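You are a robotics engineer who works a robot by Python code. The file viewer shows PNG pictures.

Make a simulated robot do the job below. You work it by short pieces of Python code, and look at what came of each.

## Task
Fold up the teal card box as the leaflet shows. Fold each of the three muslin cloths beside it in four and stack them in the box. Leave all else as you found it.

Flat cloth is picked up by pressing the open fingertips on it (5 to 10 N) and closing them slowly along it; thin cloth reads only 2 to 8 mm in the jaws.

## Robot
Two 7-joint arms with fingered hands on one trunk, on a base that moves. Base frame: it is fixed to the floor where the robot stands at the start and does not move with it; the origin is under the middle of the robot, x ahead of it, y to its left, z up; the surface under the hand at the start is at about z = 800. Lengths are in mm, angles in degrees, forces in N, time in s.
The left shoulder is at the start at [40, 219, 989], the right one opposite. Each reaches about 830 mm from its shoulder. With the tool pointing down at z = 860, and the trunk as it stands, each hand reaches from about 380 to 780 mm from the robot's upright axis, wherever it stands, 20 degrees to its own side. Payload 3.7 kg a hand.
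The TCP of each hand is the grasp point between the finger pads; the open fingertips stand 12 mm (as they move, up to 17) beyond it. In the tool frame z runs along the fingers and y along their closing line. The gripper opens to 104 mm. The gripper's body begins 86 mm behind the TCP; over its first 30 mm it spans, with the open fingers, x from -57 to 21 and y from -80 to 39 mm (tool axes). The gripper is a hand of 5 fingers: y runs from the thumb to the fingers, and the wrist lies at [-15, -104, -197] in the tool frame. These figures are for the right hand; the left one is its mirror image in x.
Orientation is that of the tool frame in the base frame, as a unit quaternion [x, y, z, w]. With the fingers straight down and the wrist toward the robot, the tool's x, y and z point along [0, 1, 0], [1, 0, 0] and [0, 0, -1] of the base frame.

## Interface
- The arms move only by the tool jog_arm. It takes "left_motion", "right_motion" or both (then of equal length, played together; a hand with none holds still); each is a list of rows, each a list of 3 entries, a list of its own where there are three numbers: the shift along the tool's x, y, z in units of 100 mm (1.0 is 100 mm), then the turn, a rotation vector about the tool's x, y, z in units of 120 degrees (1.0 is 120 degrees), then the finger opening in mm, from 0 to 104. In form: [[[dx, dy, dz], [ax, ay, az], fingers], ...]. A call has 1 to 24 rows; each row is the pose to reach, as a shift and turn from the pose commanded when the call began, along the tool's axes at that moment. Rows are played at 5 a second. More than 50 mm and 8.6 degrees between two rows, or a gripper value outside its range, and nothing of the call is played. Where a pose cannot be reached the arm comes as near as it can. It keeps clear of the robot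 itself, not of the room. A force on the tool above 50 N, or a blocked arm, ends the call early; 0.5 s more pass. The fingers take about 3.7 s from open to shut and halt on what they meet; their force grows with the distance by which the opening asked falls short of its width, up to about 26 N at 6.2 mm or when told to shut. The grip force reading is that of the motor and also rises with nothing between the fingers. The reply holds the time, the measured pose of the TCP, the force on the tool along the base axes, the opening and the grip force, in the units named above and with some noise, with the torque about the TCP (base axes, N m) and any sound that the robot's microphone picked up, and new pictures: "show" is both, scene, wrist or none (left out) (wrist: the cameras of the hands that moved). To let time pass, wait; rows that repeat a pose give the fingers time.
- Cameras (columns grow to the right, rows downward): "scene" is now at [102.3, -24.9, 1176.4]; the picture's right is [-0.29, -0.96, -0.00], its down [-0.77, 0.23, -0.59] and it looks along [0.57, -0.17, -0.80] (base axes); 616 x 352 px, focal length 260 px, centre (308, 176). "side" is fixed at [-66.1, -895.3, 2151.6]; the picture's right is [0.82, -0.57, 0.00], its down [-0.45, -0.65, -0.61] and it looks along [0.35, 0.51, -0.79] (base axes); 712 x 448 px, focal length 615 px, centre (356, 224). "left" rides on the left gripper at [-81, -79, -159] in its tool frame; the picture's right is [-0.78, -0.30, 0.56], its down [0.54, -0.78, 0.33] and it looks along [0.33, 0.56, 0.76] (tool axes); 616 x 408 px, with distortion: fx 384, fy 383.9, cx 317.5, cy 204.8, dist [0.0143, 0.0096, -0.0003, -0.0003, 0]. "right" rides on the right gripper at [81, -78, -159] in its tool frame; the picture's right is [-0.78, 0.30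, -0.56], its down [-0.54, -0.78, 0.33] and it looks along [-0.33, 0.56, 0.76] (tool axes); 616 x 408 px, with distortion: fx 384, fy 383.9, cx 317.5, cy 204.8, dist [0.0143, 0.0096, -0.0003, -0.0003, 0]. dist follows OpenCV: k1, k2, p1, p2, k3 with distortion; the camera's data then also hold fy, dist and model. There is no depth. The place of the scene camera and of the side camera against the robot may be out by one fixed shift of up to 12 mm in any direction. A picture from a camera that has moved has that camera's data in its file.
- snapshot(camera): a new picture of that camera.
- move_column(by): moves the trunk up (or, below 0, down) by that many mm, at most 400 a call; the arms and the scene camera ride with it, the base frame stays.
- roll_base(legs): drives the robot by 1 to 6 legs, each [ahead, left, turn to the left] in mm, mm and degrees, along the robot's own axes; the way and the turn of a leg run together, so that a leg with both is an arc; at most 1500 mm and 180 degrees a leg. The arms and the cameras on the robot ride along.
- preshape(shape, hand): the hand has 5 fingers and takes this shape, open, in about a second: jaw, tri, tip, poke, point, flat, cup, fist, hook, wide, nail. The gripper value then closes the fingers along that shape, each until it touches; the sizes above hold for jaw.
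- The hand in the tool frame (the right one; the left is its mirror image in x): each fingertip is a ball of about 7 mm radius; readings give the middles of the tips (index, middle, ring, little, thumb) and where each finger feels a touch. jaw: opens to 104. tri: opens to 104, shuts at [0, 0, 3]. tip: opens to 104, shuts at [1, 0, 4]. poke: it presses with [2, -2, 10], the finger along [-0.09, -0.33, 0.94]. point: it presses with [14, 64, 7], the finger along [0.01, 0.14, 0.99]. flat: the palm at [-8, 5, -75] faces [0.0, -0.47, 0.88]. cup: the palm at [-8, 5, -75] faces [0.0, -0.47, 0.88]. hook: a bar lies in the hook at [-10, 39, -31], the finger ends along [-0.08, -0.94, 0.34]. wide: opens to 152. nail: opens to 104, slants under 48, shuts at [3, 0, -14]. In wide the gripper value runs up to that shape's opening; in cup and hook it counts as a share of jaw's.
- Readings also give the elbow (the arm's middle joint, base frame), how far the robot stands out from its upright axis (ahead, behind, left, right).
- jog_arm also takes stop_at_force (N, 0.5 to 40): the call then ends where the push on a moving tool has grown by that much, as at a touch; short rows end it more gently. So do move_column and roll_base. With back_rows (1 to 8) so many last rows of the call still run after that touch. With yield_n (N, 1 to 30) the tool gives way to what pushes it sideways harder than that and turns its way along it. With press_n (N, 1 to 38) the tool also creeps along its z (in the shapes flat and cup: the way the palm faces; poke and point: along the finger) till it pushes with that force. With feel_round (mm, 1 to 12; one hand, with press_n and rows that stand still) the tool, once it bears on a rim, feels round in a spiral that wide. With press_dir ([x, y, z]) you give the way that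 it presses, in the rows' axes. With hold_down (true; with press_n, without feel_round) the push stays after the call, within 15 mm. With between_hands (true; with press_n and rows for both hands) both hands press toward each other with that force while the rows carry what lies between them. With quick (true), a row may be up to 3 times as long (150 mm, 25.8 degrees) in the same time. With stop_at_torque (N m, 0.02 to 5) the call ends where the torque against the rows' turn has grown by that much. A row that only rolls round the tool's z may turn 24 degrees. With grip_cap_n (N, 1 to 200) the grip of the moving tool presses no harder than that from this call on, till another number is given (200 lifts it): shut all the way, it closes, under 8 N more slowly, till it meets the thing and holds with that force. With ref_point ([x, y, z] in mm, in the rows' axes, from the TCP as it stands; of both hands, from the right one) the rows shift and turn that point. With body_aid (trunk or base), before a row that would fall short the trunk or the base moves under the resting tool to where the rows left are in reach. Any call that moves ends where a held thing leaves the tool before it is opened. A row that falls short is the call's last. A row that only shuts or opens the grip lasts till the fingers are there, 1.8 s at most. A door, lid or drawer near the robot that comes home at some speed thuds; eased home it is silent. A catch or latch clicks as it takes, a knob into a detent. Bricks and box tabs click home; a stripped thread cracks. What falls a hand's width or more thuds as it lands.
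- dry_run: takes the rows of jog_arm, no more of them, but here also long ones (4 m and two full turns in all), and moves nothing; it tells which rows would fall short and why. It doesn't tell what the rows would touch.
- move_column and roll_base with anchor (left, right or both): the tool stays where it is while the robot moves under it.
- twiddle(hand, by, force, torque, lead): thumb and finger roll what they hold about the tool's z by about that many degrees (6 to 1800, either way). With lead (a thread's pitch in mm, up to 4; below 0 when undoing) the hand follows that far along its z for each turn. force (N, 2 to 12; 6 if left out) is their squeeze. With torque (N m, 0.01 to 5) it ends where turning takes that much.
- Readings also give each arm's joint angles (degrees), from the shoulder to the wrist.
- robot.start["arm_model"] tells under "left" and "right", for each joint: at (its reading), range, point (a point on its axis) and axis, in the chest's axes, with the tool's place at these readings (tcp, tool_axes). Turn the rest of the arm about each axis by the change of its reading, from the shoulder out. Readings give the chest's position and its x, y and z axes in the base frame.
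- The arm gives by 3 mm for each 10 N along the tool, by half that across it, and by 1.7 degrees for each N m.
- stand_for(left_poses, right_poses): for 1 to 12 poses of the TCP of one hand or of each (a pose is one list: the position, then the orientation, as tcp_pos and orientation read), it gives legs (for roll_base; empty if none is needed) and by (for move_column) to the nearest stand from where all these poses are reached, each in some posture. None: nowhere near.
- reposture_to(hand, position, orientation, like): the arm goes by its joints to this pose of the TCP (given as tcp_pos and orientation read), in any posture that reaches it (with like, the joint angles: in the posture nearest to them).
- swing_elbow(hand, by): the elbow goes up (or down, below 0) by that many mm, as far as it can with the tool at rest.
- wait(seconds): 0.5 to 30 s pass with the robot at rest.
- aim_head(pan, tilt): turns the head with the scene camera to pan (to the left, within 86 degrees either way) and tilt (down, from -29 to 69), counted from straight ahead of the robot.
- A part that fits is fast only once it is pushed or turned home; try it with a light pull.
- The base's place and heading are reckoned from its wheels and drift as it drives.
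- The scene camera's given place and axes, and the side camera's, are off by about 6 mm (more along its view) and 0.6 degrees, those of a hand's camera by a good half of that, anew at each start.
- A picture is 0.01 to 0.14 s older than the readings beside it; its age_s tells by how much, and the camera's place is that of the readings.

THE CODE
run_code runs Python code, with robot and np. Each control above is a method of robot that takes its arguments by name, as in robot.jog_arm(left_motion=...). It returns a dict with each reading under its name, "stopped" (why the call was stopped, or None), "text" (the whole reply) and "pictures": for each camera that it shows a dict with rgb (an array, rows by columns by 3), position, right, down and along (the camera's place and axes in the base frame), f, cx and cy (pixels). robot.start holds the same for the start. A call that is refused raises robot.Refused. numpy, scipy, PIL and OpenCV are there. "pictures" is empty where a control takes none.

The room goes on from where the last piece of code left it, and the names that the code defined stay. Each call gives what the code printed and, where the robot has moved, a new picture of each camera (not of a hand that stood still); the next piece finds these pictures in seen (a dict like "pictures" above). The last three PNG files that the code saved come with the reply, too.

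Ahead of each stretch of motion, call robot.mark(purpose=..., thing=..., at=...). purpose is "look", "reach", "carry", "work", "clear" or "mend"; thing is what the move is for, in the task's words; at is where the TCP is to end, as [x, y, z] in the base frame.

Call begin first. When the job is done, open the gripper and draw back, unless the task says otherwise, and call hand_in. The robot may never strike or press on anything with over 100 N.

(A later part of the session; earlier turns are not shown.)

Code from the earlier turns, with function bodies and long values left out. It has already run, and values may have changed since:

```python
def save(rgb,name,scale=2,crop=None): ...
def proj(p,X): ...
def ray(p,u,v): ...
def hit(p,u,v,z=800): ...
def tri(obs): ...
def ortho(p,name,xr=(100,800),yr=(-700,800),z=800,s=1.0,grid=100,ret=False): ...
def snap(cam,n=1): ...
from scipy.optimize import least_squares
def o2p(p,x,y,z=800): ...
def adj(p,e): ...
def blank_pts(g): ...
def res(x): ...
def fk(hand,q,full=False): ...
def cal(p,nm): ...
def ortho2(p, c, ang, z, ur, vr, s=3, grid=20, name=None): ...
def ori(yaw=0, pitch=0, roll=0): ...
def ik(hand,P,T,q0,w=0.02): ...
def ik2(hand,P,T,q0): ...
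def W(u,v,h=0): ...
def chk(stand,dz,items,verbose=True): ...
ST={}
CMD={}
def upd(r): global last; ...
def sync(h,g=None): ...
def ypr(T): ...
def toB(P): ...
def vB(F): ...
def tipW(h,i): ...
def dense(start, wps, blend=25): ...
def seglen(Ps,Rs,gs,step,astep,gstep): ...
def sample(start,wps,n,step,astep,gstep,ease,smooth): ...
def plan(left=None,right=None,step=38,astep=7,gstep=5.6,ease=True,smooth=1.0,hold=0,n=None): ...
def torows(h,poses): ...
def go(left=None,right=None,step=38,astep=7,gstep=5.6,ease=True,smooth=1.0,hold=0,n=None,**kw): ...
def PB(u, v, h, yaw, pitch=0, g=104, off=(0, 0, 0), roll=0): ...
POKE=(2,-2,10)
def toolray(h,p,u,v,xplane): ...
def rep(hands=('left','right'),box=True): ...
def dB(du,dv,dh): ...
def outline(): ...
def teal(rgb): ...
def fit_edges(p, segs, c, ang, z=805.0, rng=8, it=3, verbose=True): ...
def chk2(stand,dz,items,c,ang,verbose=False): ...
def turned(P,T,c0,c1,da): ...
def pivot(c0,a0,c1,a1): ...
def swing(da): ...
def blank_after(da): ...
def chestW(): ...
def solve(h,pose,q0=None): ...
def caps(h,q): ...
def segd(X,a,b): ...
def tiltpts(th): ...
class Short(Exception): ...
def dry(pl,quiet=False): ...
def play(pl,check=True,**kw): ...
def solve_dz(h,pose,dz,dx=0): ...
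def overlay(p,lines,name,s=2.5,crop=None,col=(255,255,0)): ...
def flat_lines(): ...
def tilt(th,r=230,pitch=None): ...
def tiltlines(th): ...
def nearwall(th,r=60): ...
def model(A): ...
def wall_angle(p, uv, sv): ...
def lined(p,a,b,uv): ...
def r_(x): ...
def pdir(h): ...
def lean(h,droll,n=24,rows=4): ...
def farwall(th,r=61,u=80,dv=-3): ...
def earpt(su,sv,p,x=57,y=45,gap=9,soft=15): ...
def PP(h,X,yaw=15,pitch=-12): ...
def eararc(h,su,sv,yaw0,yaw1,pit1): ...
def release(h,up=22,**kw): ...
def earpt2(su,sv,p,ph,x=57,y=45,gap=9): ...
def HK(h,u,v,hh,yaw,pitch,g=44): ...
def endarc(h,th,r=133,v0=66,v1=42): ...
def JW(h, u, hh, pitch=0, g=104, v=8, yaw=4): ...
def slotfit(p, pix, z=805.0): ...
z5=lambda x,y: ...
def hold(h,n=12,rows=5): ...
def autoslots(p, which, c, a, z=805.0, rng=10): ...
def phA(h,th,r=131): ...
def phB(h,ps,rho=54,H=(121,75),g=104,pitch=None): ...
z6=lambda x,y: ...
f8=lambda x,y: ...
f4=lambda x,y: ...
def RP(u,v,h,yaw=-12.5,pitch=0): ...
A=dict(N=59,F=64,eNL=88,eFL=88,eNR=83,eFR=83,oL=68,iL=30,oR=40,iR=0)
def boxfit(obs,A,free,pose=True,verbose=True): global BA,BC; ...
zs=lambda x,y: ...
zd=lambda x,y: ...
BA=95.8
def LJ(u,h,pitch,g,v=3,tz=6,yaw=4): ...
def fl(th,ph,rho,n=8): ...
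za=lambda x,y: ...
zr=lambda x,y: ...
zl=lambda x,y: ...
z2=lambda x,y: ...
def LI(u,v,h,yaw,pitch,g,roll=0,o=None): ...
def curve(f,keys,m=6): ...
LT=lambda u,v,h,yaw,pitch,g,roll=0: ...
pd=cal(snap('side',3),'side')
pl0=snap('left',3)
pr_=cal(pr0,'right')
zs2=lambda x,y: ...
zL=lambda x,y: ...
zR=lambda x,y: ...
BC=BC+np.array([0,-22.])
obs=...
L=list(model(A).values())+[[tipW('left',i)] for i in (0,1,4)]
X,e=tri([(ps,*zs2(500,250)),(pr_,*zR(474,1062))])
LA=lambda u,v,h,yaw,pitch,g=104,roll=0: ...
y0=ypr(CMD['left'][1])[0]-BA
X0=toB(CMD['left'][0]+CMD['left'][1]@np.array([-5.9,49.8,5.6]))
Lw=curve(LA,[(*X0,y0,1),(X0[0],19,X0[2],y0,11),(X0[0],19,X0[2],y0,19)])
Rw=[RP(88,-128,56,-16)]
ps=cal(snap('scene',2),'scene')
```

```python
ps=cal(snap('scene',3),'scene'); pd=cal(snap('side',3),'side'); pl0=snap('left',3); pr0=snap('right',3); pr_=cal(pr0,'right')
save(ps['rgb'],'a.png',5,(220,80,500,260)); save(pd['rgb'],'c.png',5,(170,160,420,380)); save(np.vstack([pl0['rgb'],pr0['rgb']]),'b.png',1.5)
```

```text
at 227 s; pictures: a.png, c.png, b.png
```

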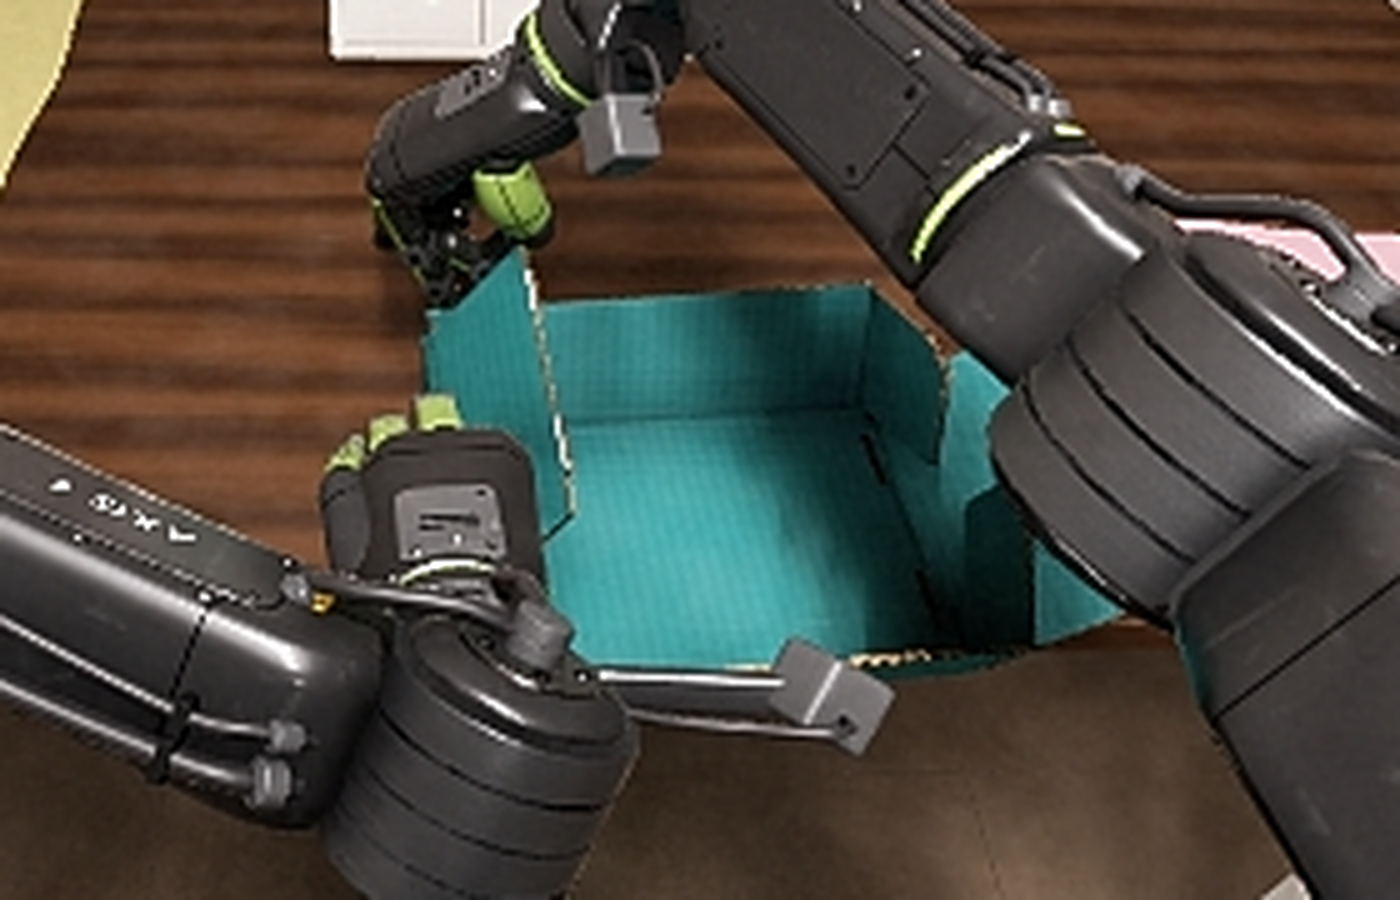

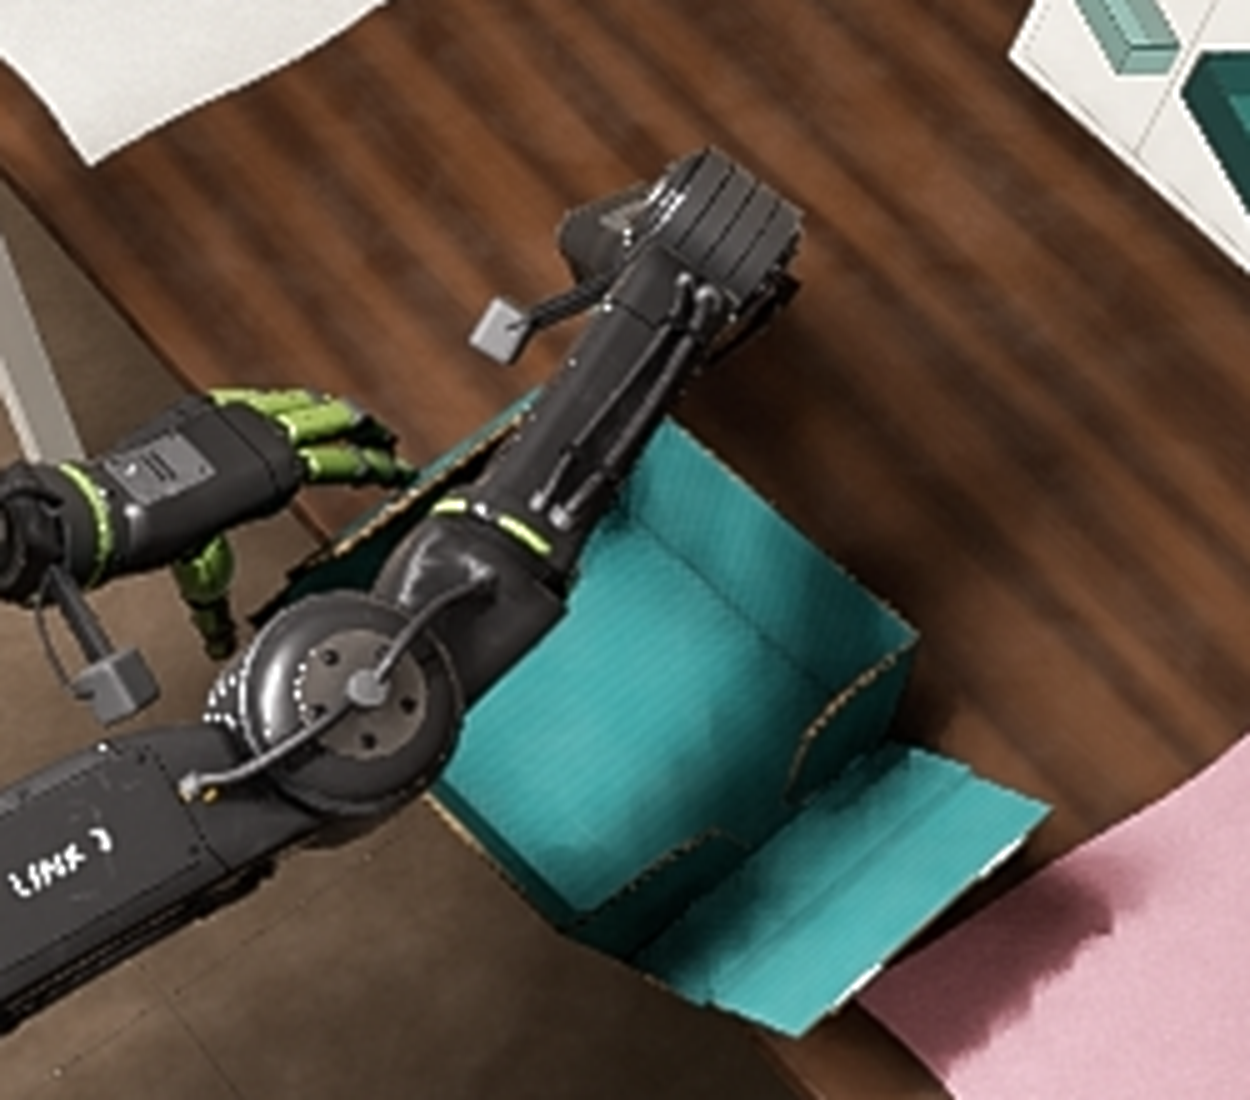

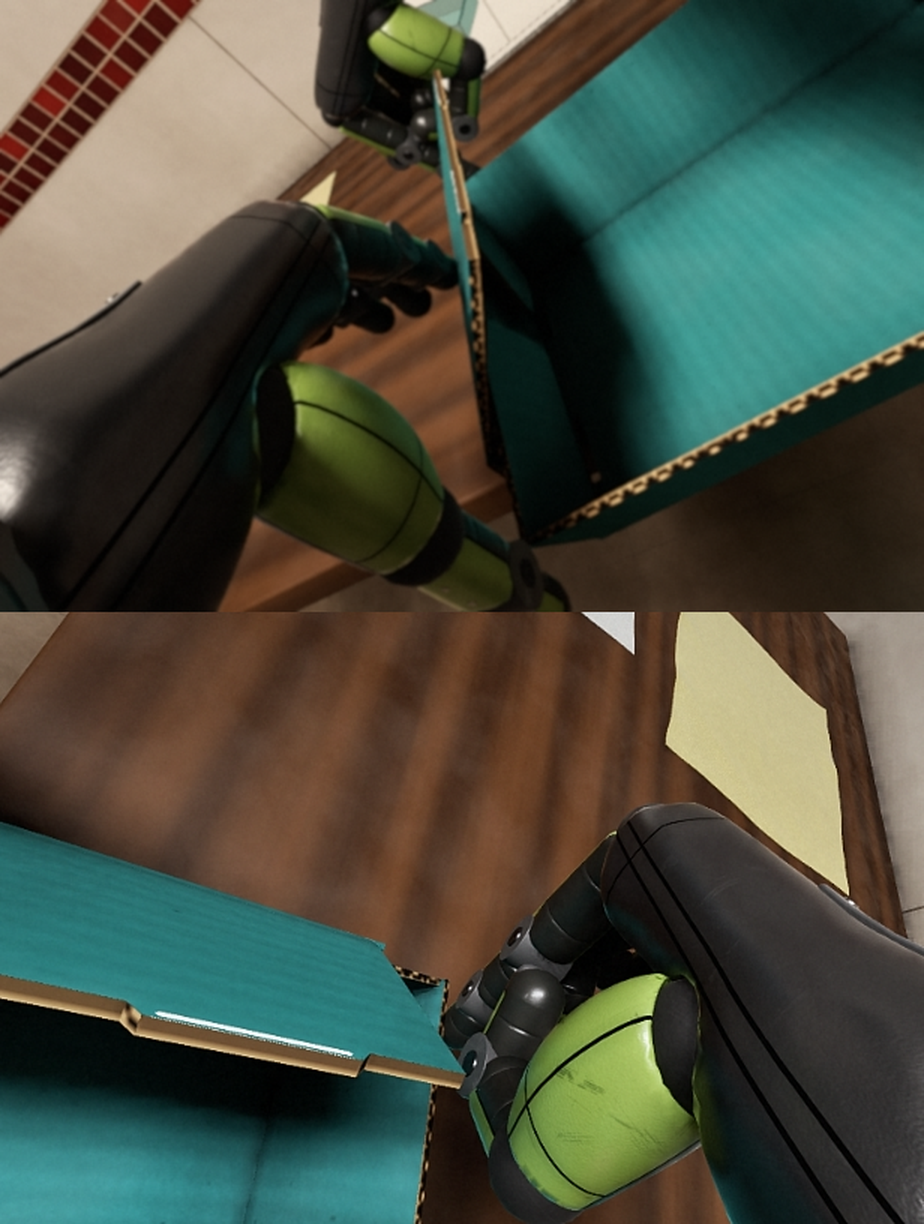

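```python
A.update(oL=88,iL=42,N=64,F=64,eNL=90,eFL=90); BC=BC+np.array([5,-18.])
obs=[(ps,zs2(874,459),'s-1-1','c'),(ps,zs2(932,595),'s-11','c'),(ps,zs2(871,286),'F',2),(pd,zd(918,634),'F',2),(ps,zs2(429,315),'F',1),(pd,zd(566,930),'N',2),(ps,zs2(864,408),'F',3),
 (pr_,zR(463,1087),'iL',2),(ps,zs2(523,247),'iL',2),(ps,zs2(575,514),'iL',1),(pr_,zR(444,984),'F',1),(pr_,zR(385,946),'oL',2),(ps,zs2(424,336),'oL',2),(pd,zd(1052,807),'iR',2),(pd,zd(797,1037),'iR',1),(pd,zd(288,576),'oL',1)]
boxfit(obs,A,['N','F','oL','iL','oR'])
L=list(model(A).values())+[[tipW('left',i)] for i in (0,1,4)]
overlay(pl0,L,'a.png',2); overlay(pd,L,'c.png',5,(170,160,420,380))
print(toB(tipW('left',0)),toB(tipW('left',4)),toB(tipW('right',0)), ST['left']['tips'])
for u in(120,0,-120): p=W(u,0); print('edge v',p[0]-(186-.098*p[1]))
X,e=tri([(pd,*zd(220,650)),(pl0,*zL(548,600))]); print(toB(X),e)
```

```text
BC [ 249.5 -128. ] BA 100.29 {'N': 68.6, 'F': 69.1, 'oL': 89.8, 'iL': 38.8, 'oR': 35.7} res [1.3 1.6 4.6 0.8 3.  0.1 2.9 0.9 0.8 1.1 0.4 1.1 0.4 0.3 0.2 3.9]
[105.3  16.1 100.1] [112.8 128.6  62.1] [ 109.  -120.8   60.2] [[ -5.6  60.1   2.3]
 [ 10.9  58.9   3.5]
 [ 27.7  60.1   0.7]
 [ 43.   57.1 -19.3]
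 [ -0.2 -58.8   1.5]]
edge v 41.046363027268484
edge v 50.90898716901279
edge v 60.771611310757066
[101.7 138.6  83.6] [np.float64(0.7), np.float64(0.7)]
at 227 s; pictures: a.png, c.png
```

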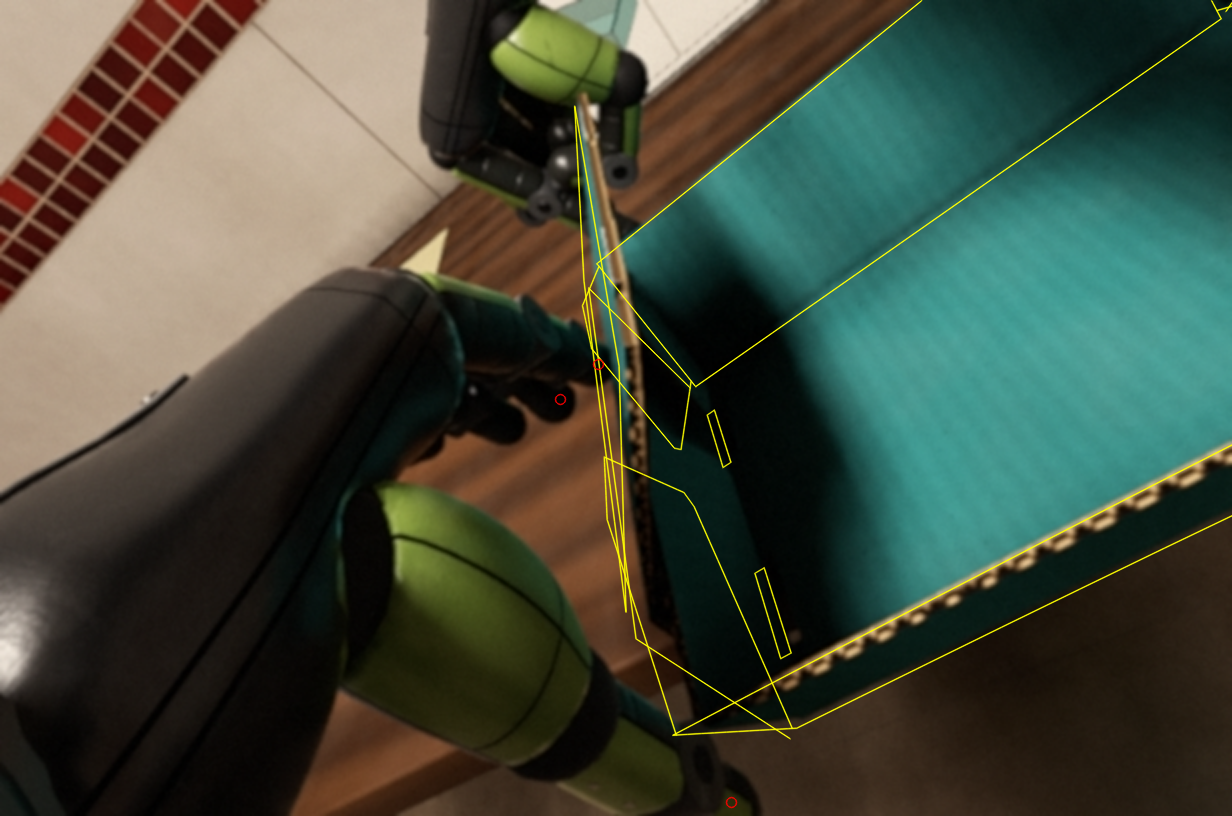

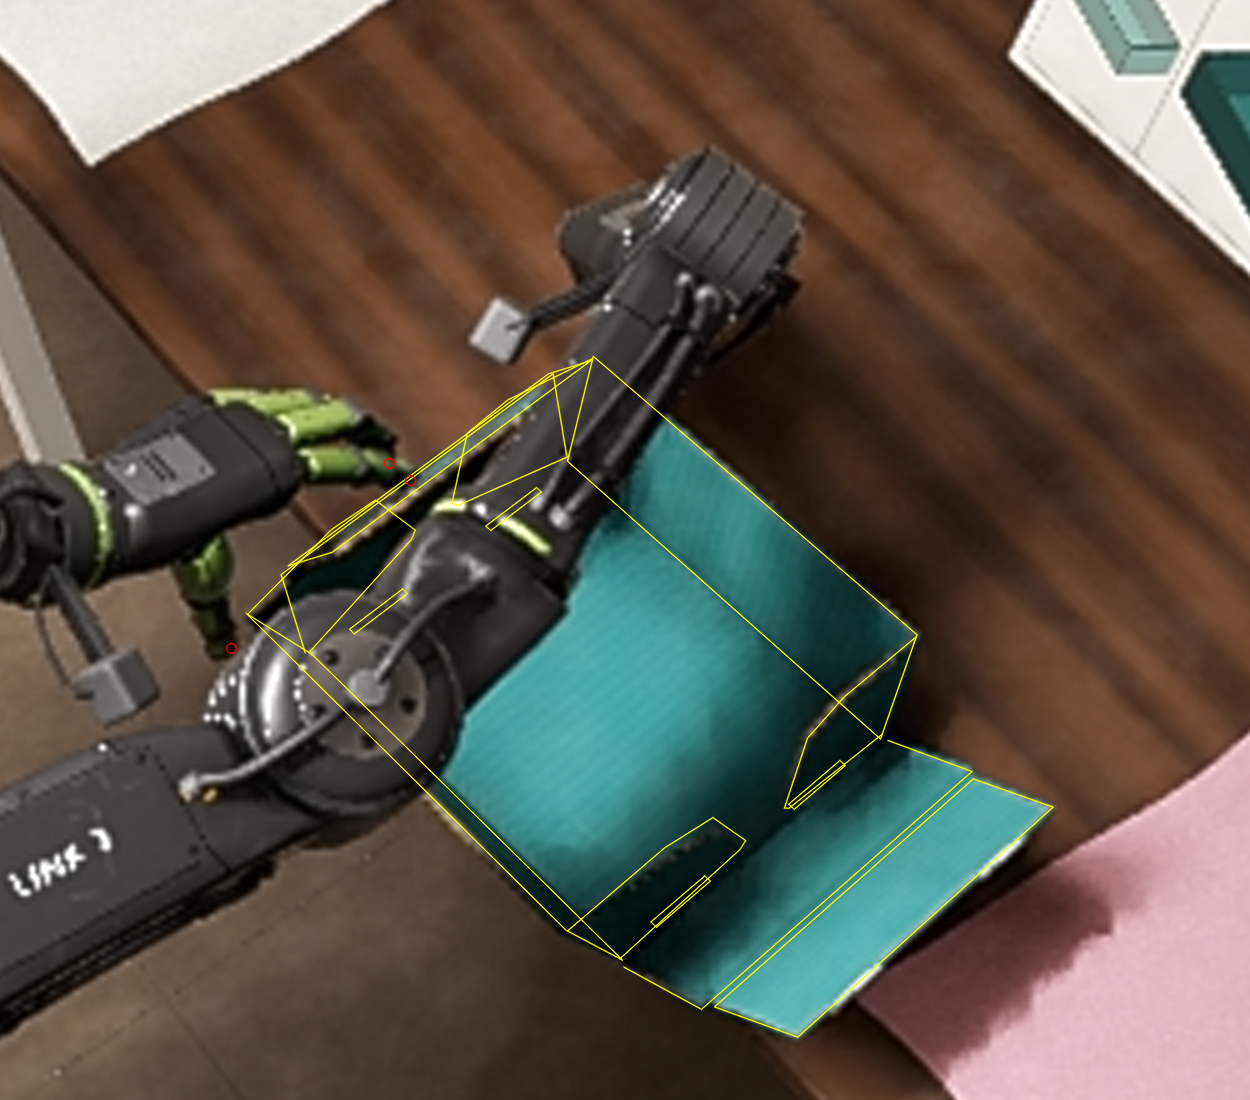

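```python
TH=np.array([-0.2,-58.8,1.5]); IX=np.array([-5.6,60.1,2.3]); OL=np.array([7,3,2.])
def L2(tu,tv,th,iu,ih,roll=0,g=104):
    def r(x):
        q=PB(tu-OL[0],tv-OL[1],th-OL[2],x[0],x[1],g,TH,roll); X=toB(q[0]+q[1]@IX)+OL; return [X[0]-iu,X[2]-ih]
    x=least_squares(r,[-90,20]).x; return PB(tu-OL[0],tv-OL[1],th-OL[2],x[0],x[1],g,TH,roll)
K=[(120,131.6,64,112.3,102),(90,127,63,112.3,102),(88,116,63,106,110),(88,106,63,96,123),(88,105,61,78.4,116),(88,103,60,66.7,102.3),(88,96,59,62,93)]
for k in K:
    q=L2(*k); print(toB(q[0]+q[1]@IX)+OL,ypr(q[1]),*solve('left',q))
Lw=curve(L2,K[:4],3); Rw=[RP(86,-123,58,-16),RP(86,-116,58,-16),RP(86,-108,58,-16)]
pl=plan(left=Lw,right=Rw,step=9,astep=4,smooth=0,hold=1)
for a,b in zip(pl['left'],pl['right']): print(toB(a[0]+a[1]@TH)+OL,toB(a[0]+a[1]@IX)+OL,toB(b[0]+b[1]@np.array(POKE)))
print(dry(pl))
```

```text
[112.3  19.1 102. ] [ 9.1 19.   0. ] [  84.7   10.  -105.2  119.2   26.7 -103.6  114. ] 1.429805696087241e-05
[112.3  16.8 102. ] [24.5 19.5  0. ] [  88.6   -1.5 -107.8  107.8   39.7 -111.   127.9] 0.002198107974089095
[106.    8.1 110. ] [22.6 23.7  0. ] [  89.1   -2.4 -109.8  107.2   35.9 -111.   127.2] 0.0022842740771421097
[ 96.    3.5 123. ] [17.8 30.7 -0. ] [  90.3   -3.4 -114.2  108.8   29.1 -111.   127.4] 0.002638675360570082
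[ 78.4  -0.1 116. ] [ 8.  27.9  0. ] [  85.     3.8 -109.2  112.4   19.1 -103.8  115.2] 0.00045138053494995497
[ 66.7  -6.2 102.3] [ 2.  21.2  0. ] [  85.8    7.7 -106.7  112.    23.3  -93.3  109. ] 0.0005052390746698919
[ 62.  -15.1  93. ] [-0.2 17.  -0. ] [  85.9    9.4 -104.9  109.6   27.1  -87.4  104.4] 0.0009237285159520956
[115.6 131.5  64.6] [111.7  18.8 102.7] [ 103.5 -121.7   54.8]
[109.2 130.   63.6] [112.3  17.3 102. ] [  99.2 -122.    55.2]
[102.1 128.9  63.4] [112.3  16.8 102. ] [  94.8 -122.3   55.6]
[ 95.1 127.8  63.2] [112.3  16.6 102. ] [  90.5 -122.7   56. ]
[ 89.6 125.   63. ] [111.1  15.1 103.5] [  86.2 -123.    56.5]
[ 88.2 117.1  63. ] [106.6   8.9 109.2] [  86.  -118.9   56.5]
[ 88.  112.3  63. ] [102.3   6.1 114.9] [  86.  -114.5   56.5]
[ 88.  108.1  63. ] [ 98.1   4.3 120.3] [  86.  -110.2   56.5]
[ 88. 106.  63.] [ 96.    3.5 123. ] [  86.  -108.    56.5]
[ 88. 106.  63.] [ 96.    3.5 123. ] [  86.  -108.    56.5]
dry: every row is in reach
True
at 227 s; pictures: scene, side
```

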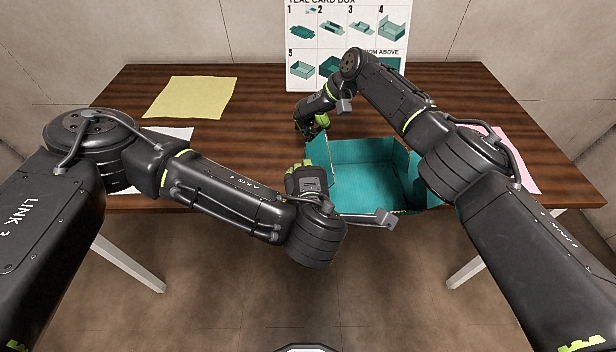

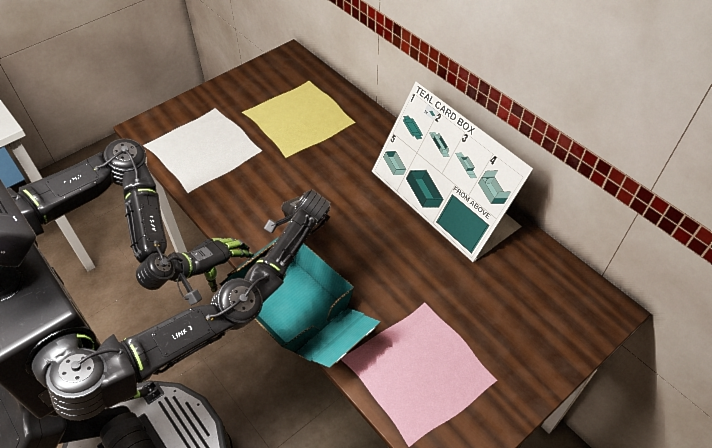

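```python
n=len(pl['left'])
pl['right']=[RP(u,v,58,-16) for u,v in[(105,-125),(98,-126),(91,-126),(87,-125),(86,-120),(86,-115),(86,-111),(86,-109),(86,-108),(86,-108)]]
robot.mark(purpose='work',thing='teal card box: both long walls',at=[float(x) for x in pl['left'][-1][0]])
play(pl); rep()
ps=cal(snap('scene',2),'scene'); A.update(N=79,F=79)
overlay(ps,list(model(A).values()),'a.png',5,(220,80,500,260))
```

```text
t 230.5 | stopped:  | left_touch: [[-10.9, 47.3, 7.7], -, -, -, [-1.0, -51.9, 4.3]] / right_touch: [[9.1, 0.0, -1.4], -, -, -, -]
 L P[182.3 -50.6 896. ] ypr[17.9 30.5  0.4] g94.4 gf0.0 | box: idx[ 88.2   6.1 112.1] th[ 81.6 102.5  59.8] F[0.4 0.6 0.1]
 R P[342.1 -21.8 870.7] ypr[84.3 -0.5 -0.1] g0.0 gf0.0 | box: idx[  87.7 -108.1   62.7] th[  86.9 -102.9  107. ] F[-0.4 -0.8  0.2]
at 231 s; pictures: scene, right, left, side, a.png
```

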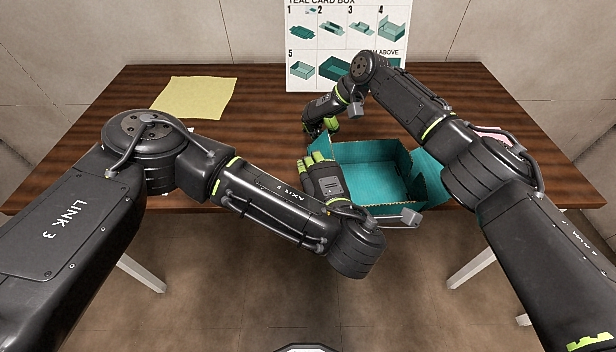

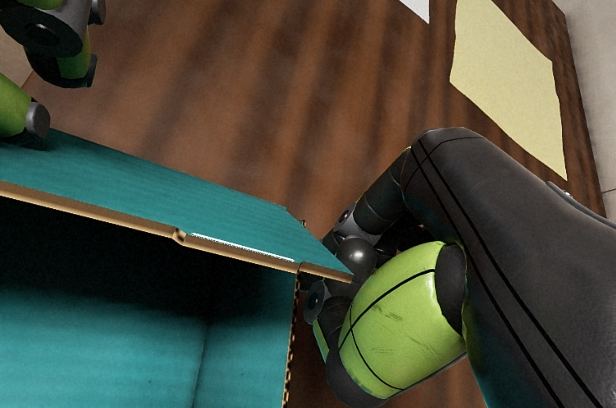

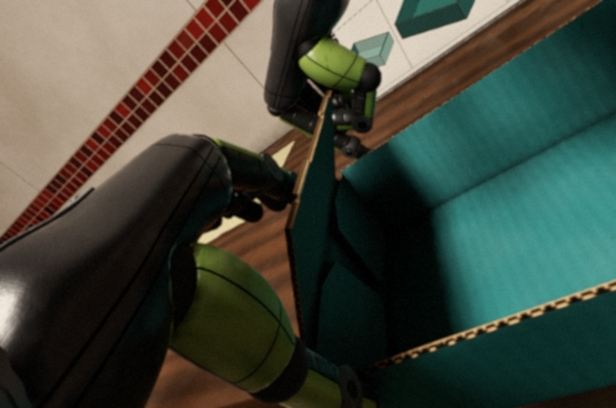

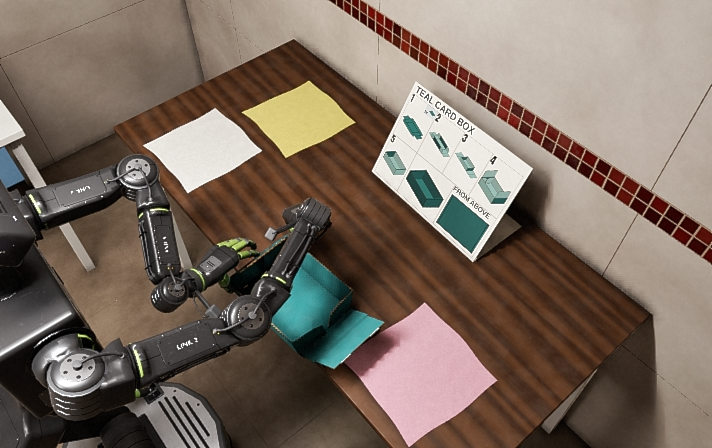

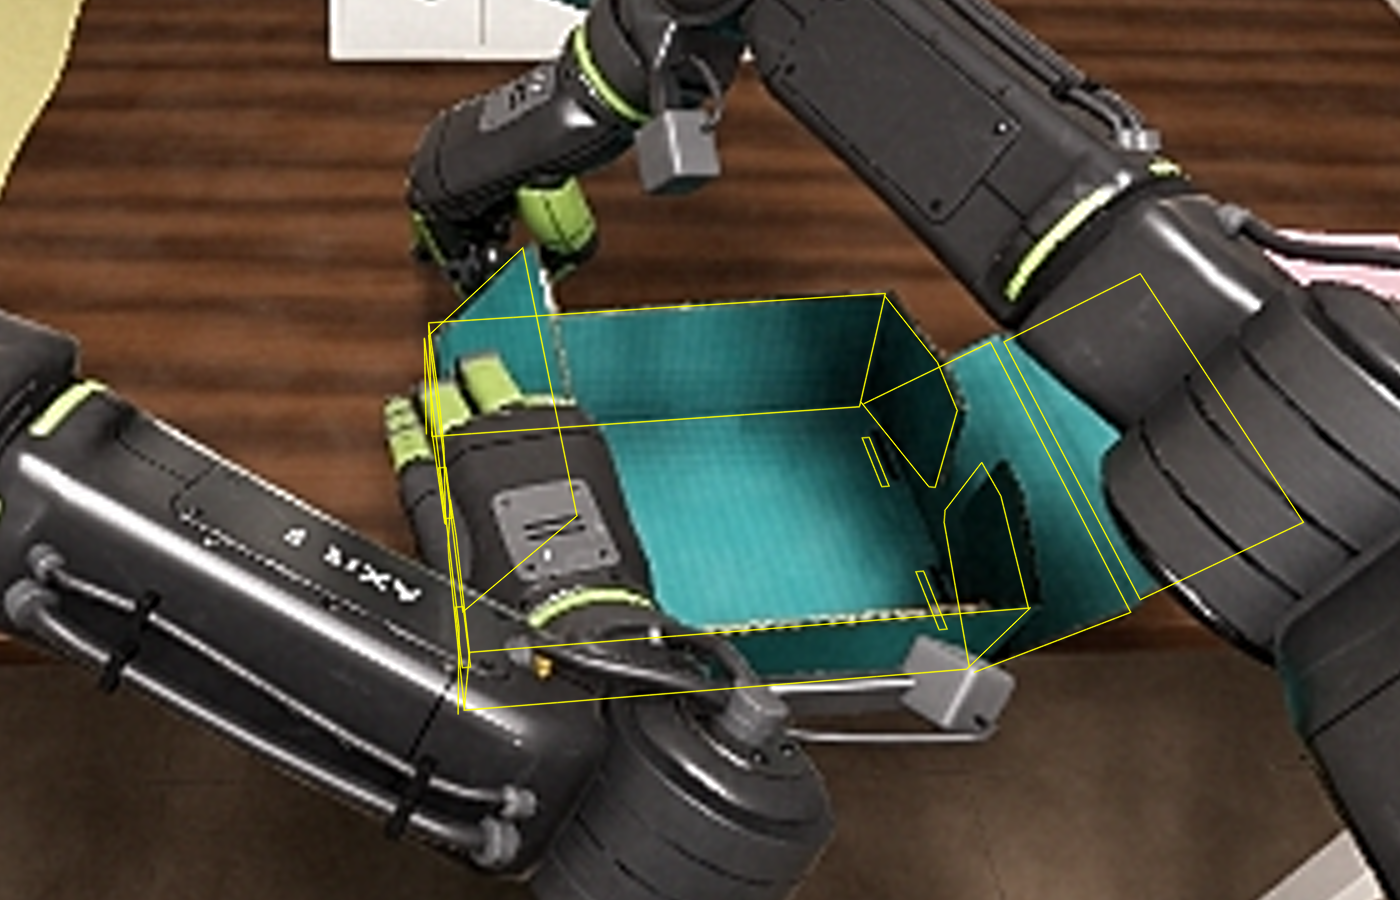

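```python
BC=W(-5,0)[:2]
K=[(93,106,63,101,123),(93,104,62,78,116),(93,101,60,65,102),(92,96,58,61,92),(92,95,57,61,85)]
Lw=curve(L2,K,3)
pl=plan(left=Lw,step=6,astep=2.5,smooth=0,hold=1); n=len(pl['left'])
vs=np.interp(np.linspace(0,1,n),[0,.45,.62,.85,1],[-108,-106,-104,-98,-97]); pl['right']=[RP(91,v,58,-16) for v in vs]
for a,b in zip(pl['left'],pl['right']): print(toB(a[0]+a[1]@TH)+OL,toB(a[0]+a[1]@IX)+OL,toB(b[0]+b[1]@np.array(POKE)))
robot.mark(purpose='work',thing='teal card box: left inner wall',at=[float(x) for x in pl['left'][-1][0]])
play(pl); rep()
ps=cal(snap('scene',2),'scene'); A.update(N=89,F=89,oL=90,iL=90)
overlay(ps,list(model(A).values()),'a.png',5,(220,80,500,260))
```

```text
[ 93.  105.8  62.9] [ 98.5   2.8 122.2] [  91.  -108.    56.5]
[ 93.  105.4  62.7] [ 94.3   1.6 121. ] [  91.  -107.7   56.5]
[ 93.  105.1  62.5] [ 90.    0.7 119.7] [  91.  -107.3   56.5]
[ 93.  104.7  62.3] [ 85.7  -0.1 118.4] [  91.  -107.    56.5]
[ 93.  104.3  62.1] [ 81.4  -0.6 117. ] [  91.  -106.6   56.5]
[ 93.  103.8  61.9] [ 77.2  -1.4 115.2] [  91.  -106.3   56.5]
[ 93.  103.   61.4] [ 73.8  -3.2 111.5] [  91.  -105.9   56.5]
[ 93.  102.2  60.8] [ 70.4  -4.8 107.8] [  91.  -105.    56.5]
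[ 93.  101.4  60.3] [ 66.8  -6.1 104. ] [  91.  -104.1   56.5]
[92.7 99.6 59.5] [63.9 -8.8 99.3] [  91.  -102.1   56.5]
[92.2 96.8 58.3] [ 61.6 -12.7  93.5] [  91.  -100.1   56.5]
[92.  95.4 57.4] [ 61.  -15.4  87.9] [ 91.  -98.1  56.5]
[92. 95. 57.] [ 61.  -16.5  85. ] [ 91.  -97.5  56.5]
[92. 95. 57.] [ 61.  -16.5  85. ] [ 91.  -97.   56.5]
t 234.0 | stopped:  | left_touch: [[-5.9, 47.9, 10.0], -, -, -, [1.5, -49.5, 3.5]] / right_touch: [[7.6, 1.2, -0.9], -, -, -, -]
 L P[202.2 -68.3 875.5] ypr[-2.6 13.9  0.2] g91.0 gf0.2 | box: idx[ 55.2 -11.4  77.7] th[83.5 89.4 56.1] F[0.6 3.2 2.7]
 R P[331.1 -23.3 871.1] ypr[84.2 -0.5 -0.1] g0.0 gf0.0 | box: idx[ 96.2 -97.8  62.4] th[ 92.4 -91.8 107.4] F[-1.3 -2.3  0.6]
at 234 s; pictures: scene, right, left, side, a.png
```

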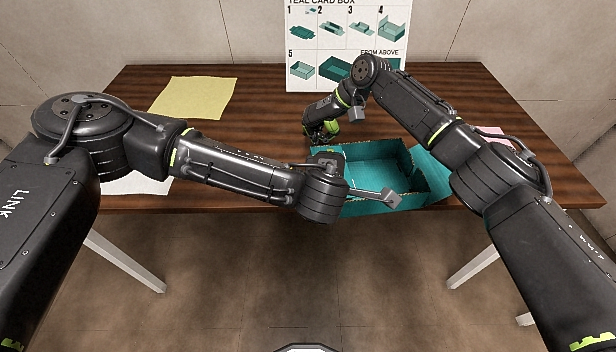

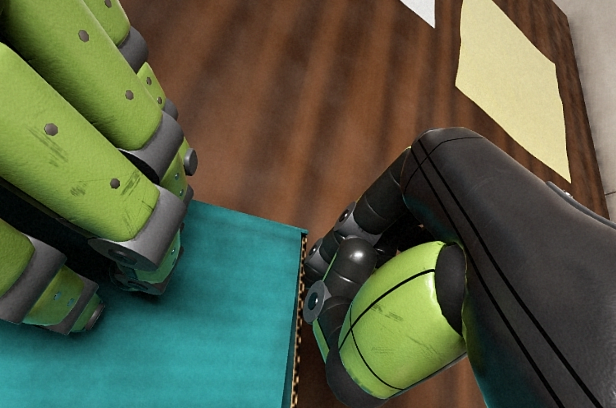

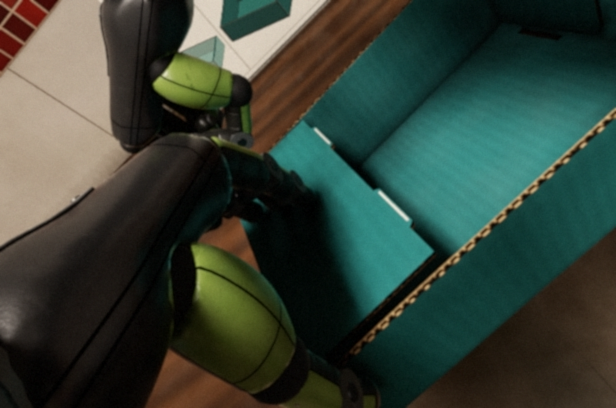

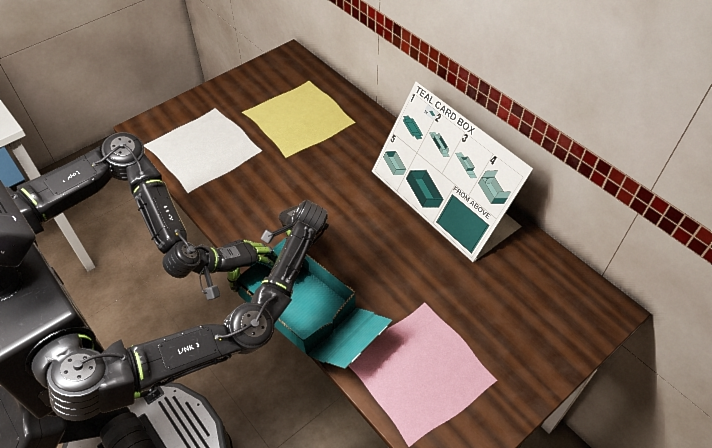

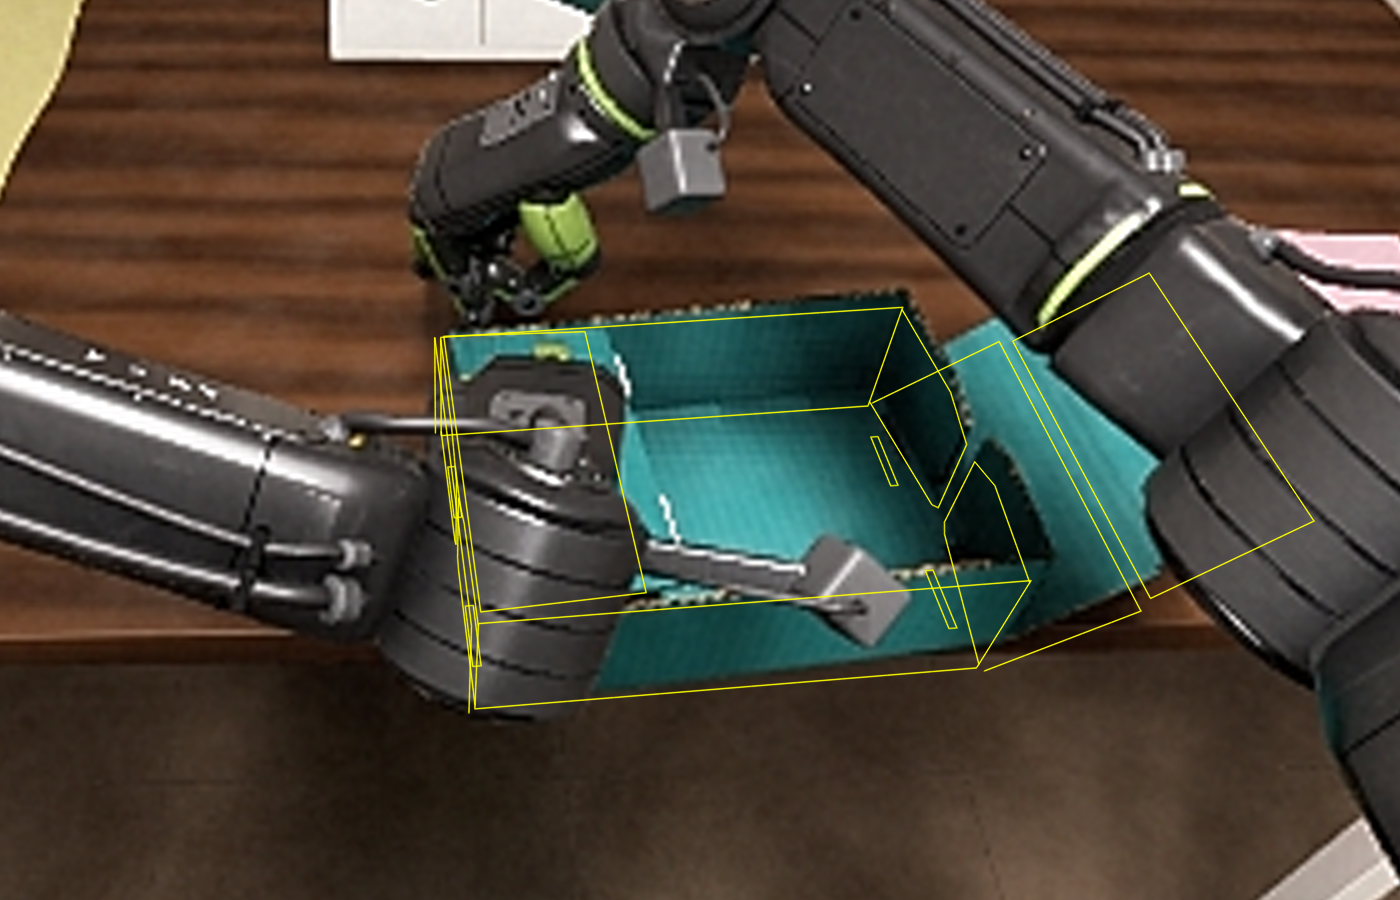

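```python
ps=cal(snap('scene',3),'scene'); pd=cal(snap('side',3),'side'); pl0=snap('left',3); pr0=snap('right',3); pr_=cal(pr0,'right')
save(ps['rgb'],'a.png',5,(220,80,500,260)); save(pd['rgb'],'c.png',5,(170,160,420,380)); save(np.vstack([pl0['rgb'],pr0['rgb']]),'b.png',1.5)
```

```text
at 237 s; pictures: a.png, c.png, b.png
```

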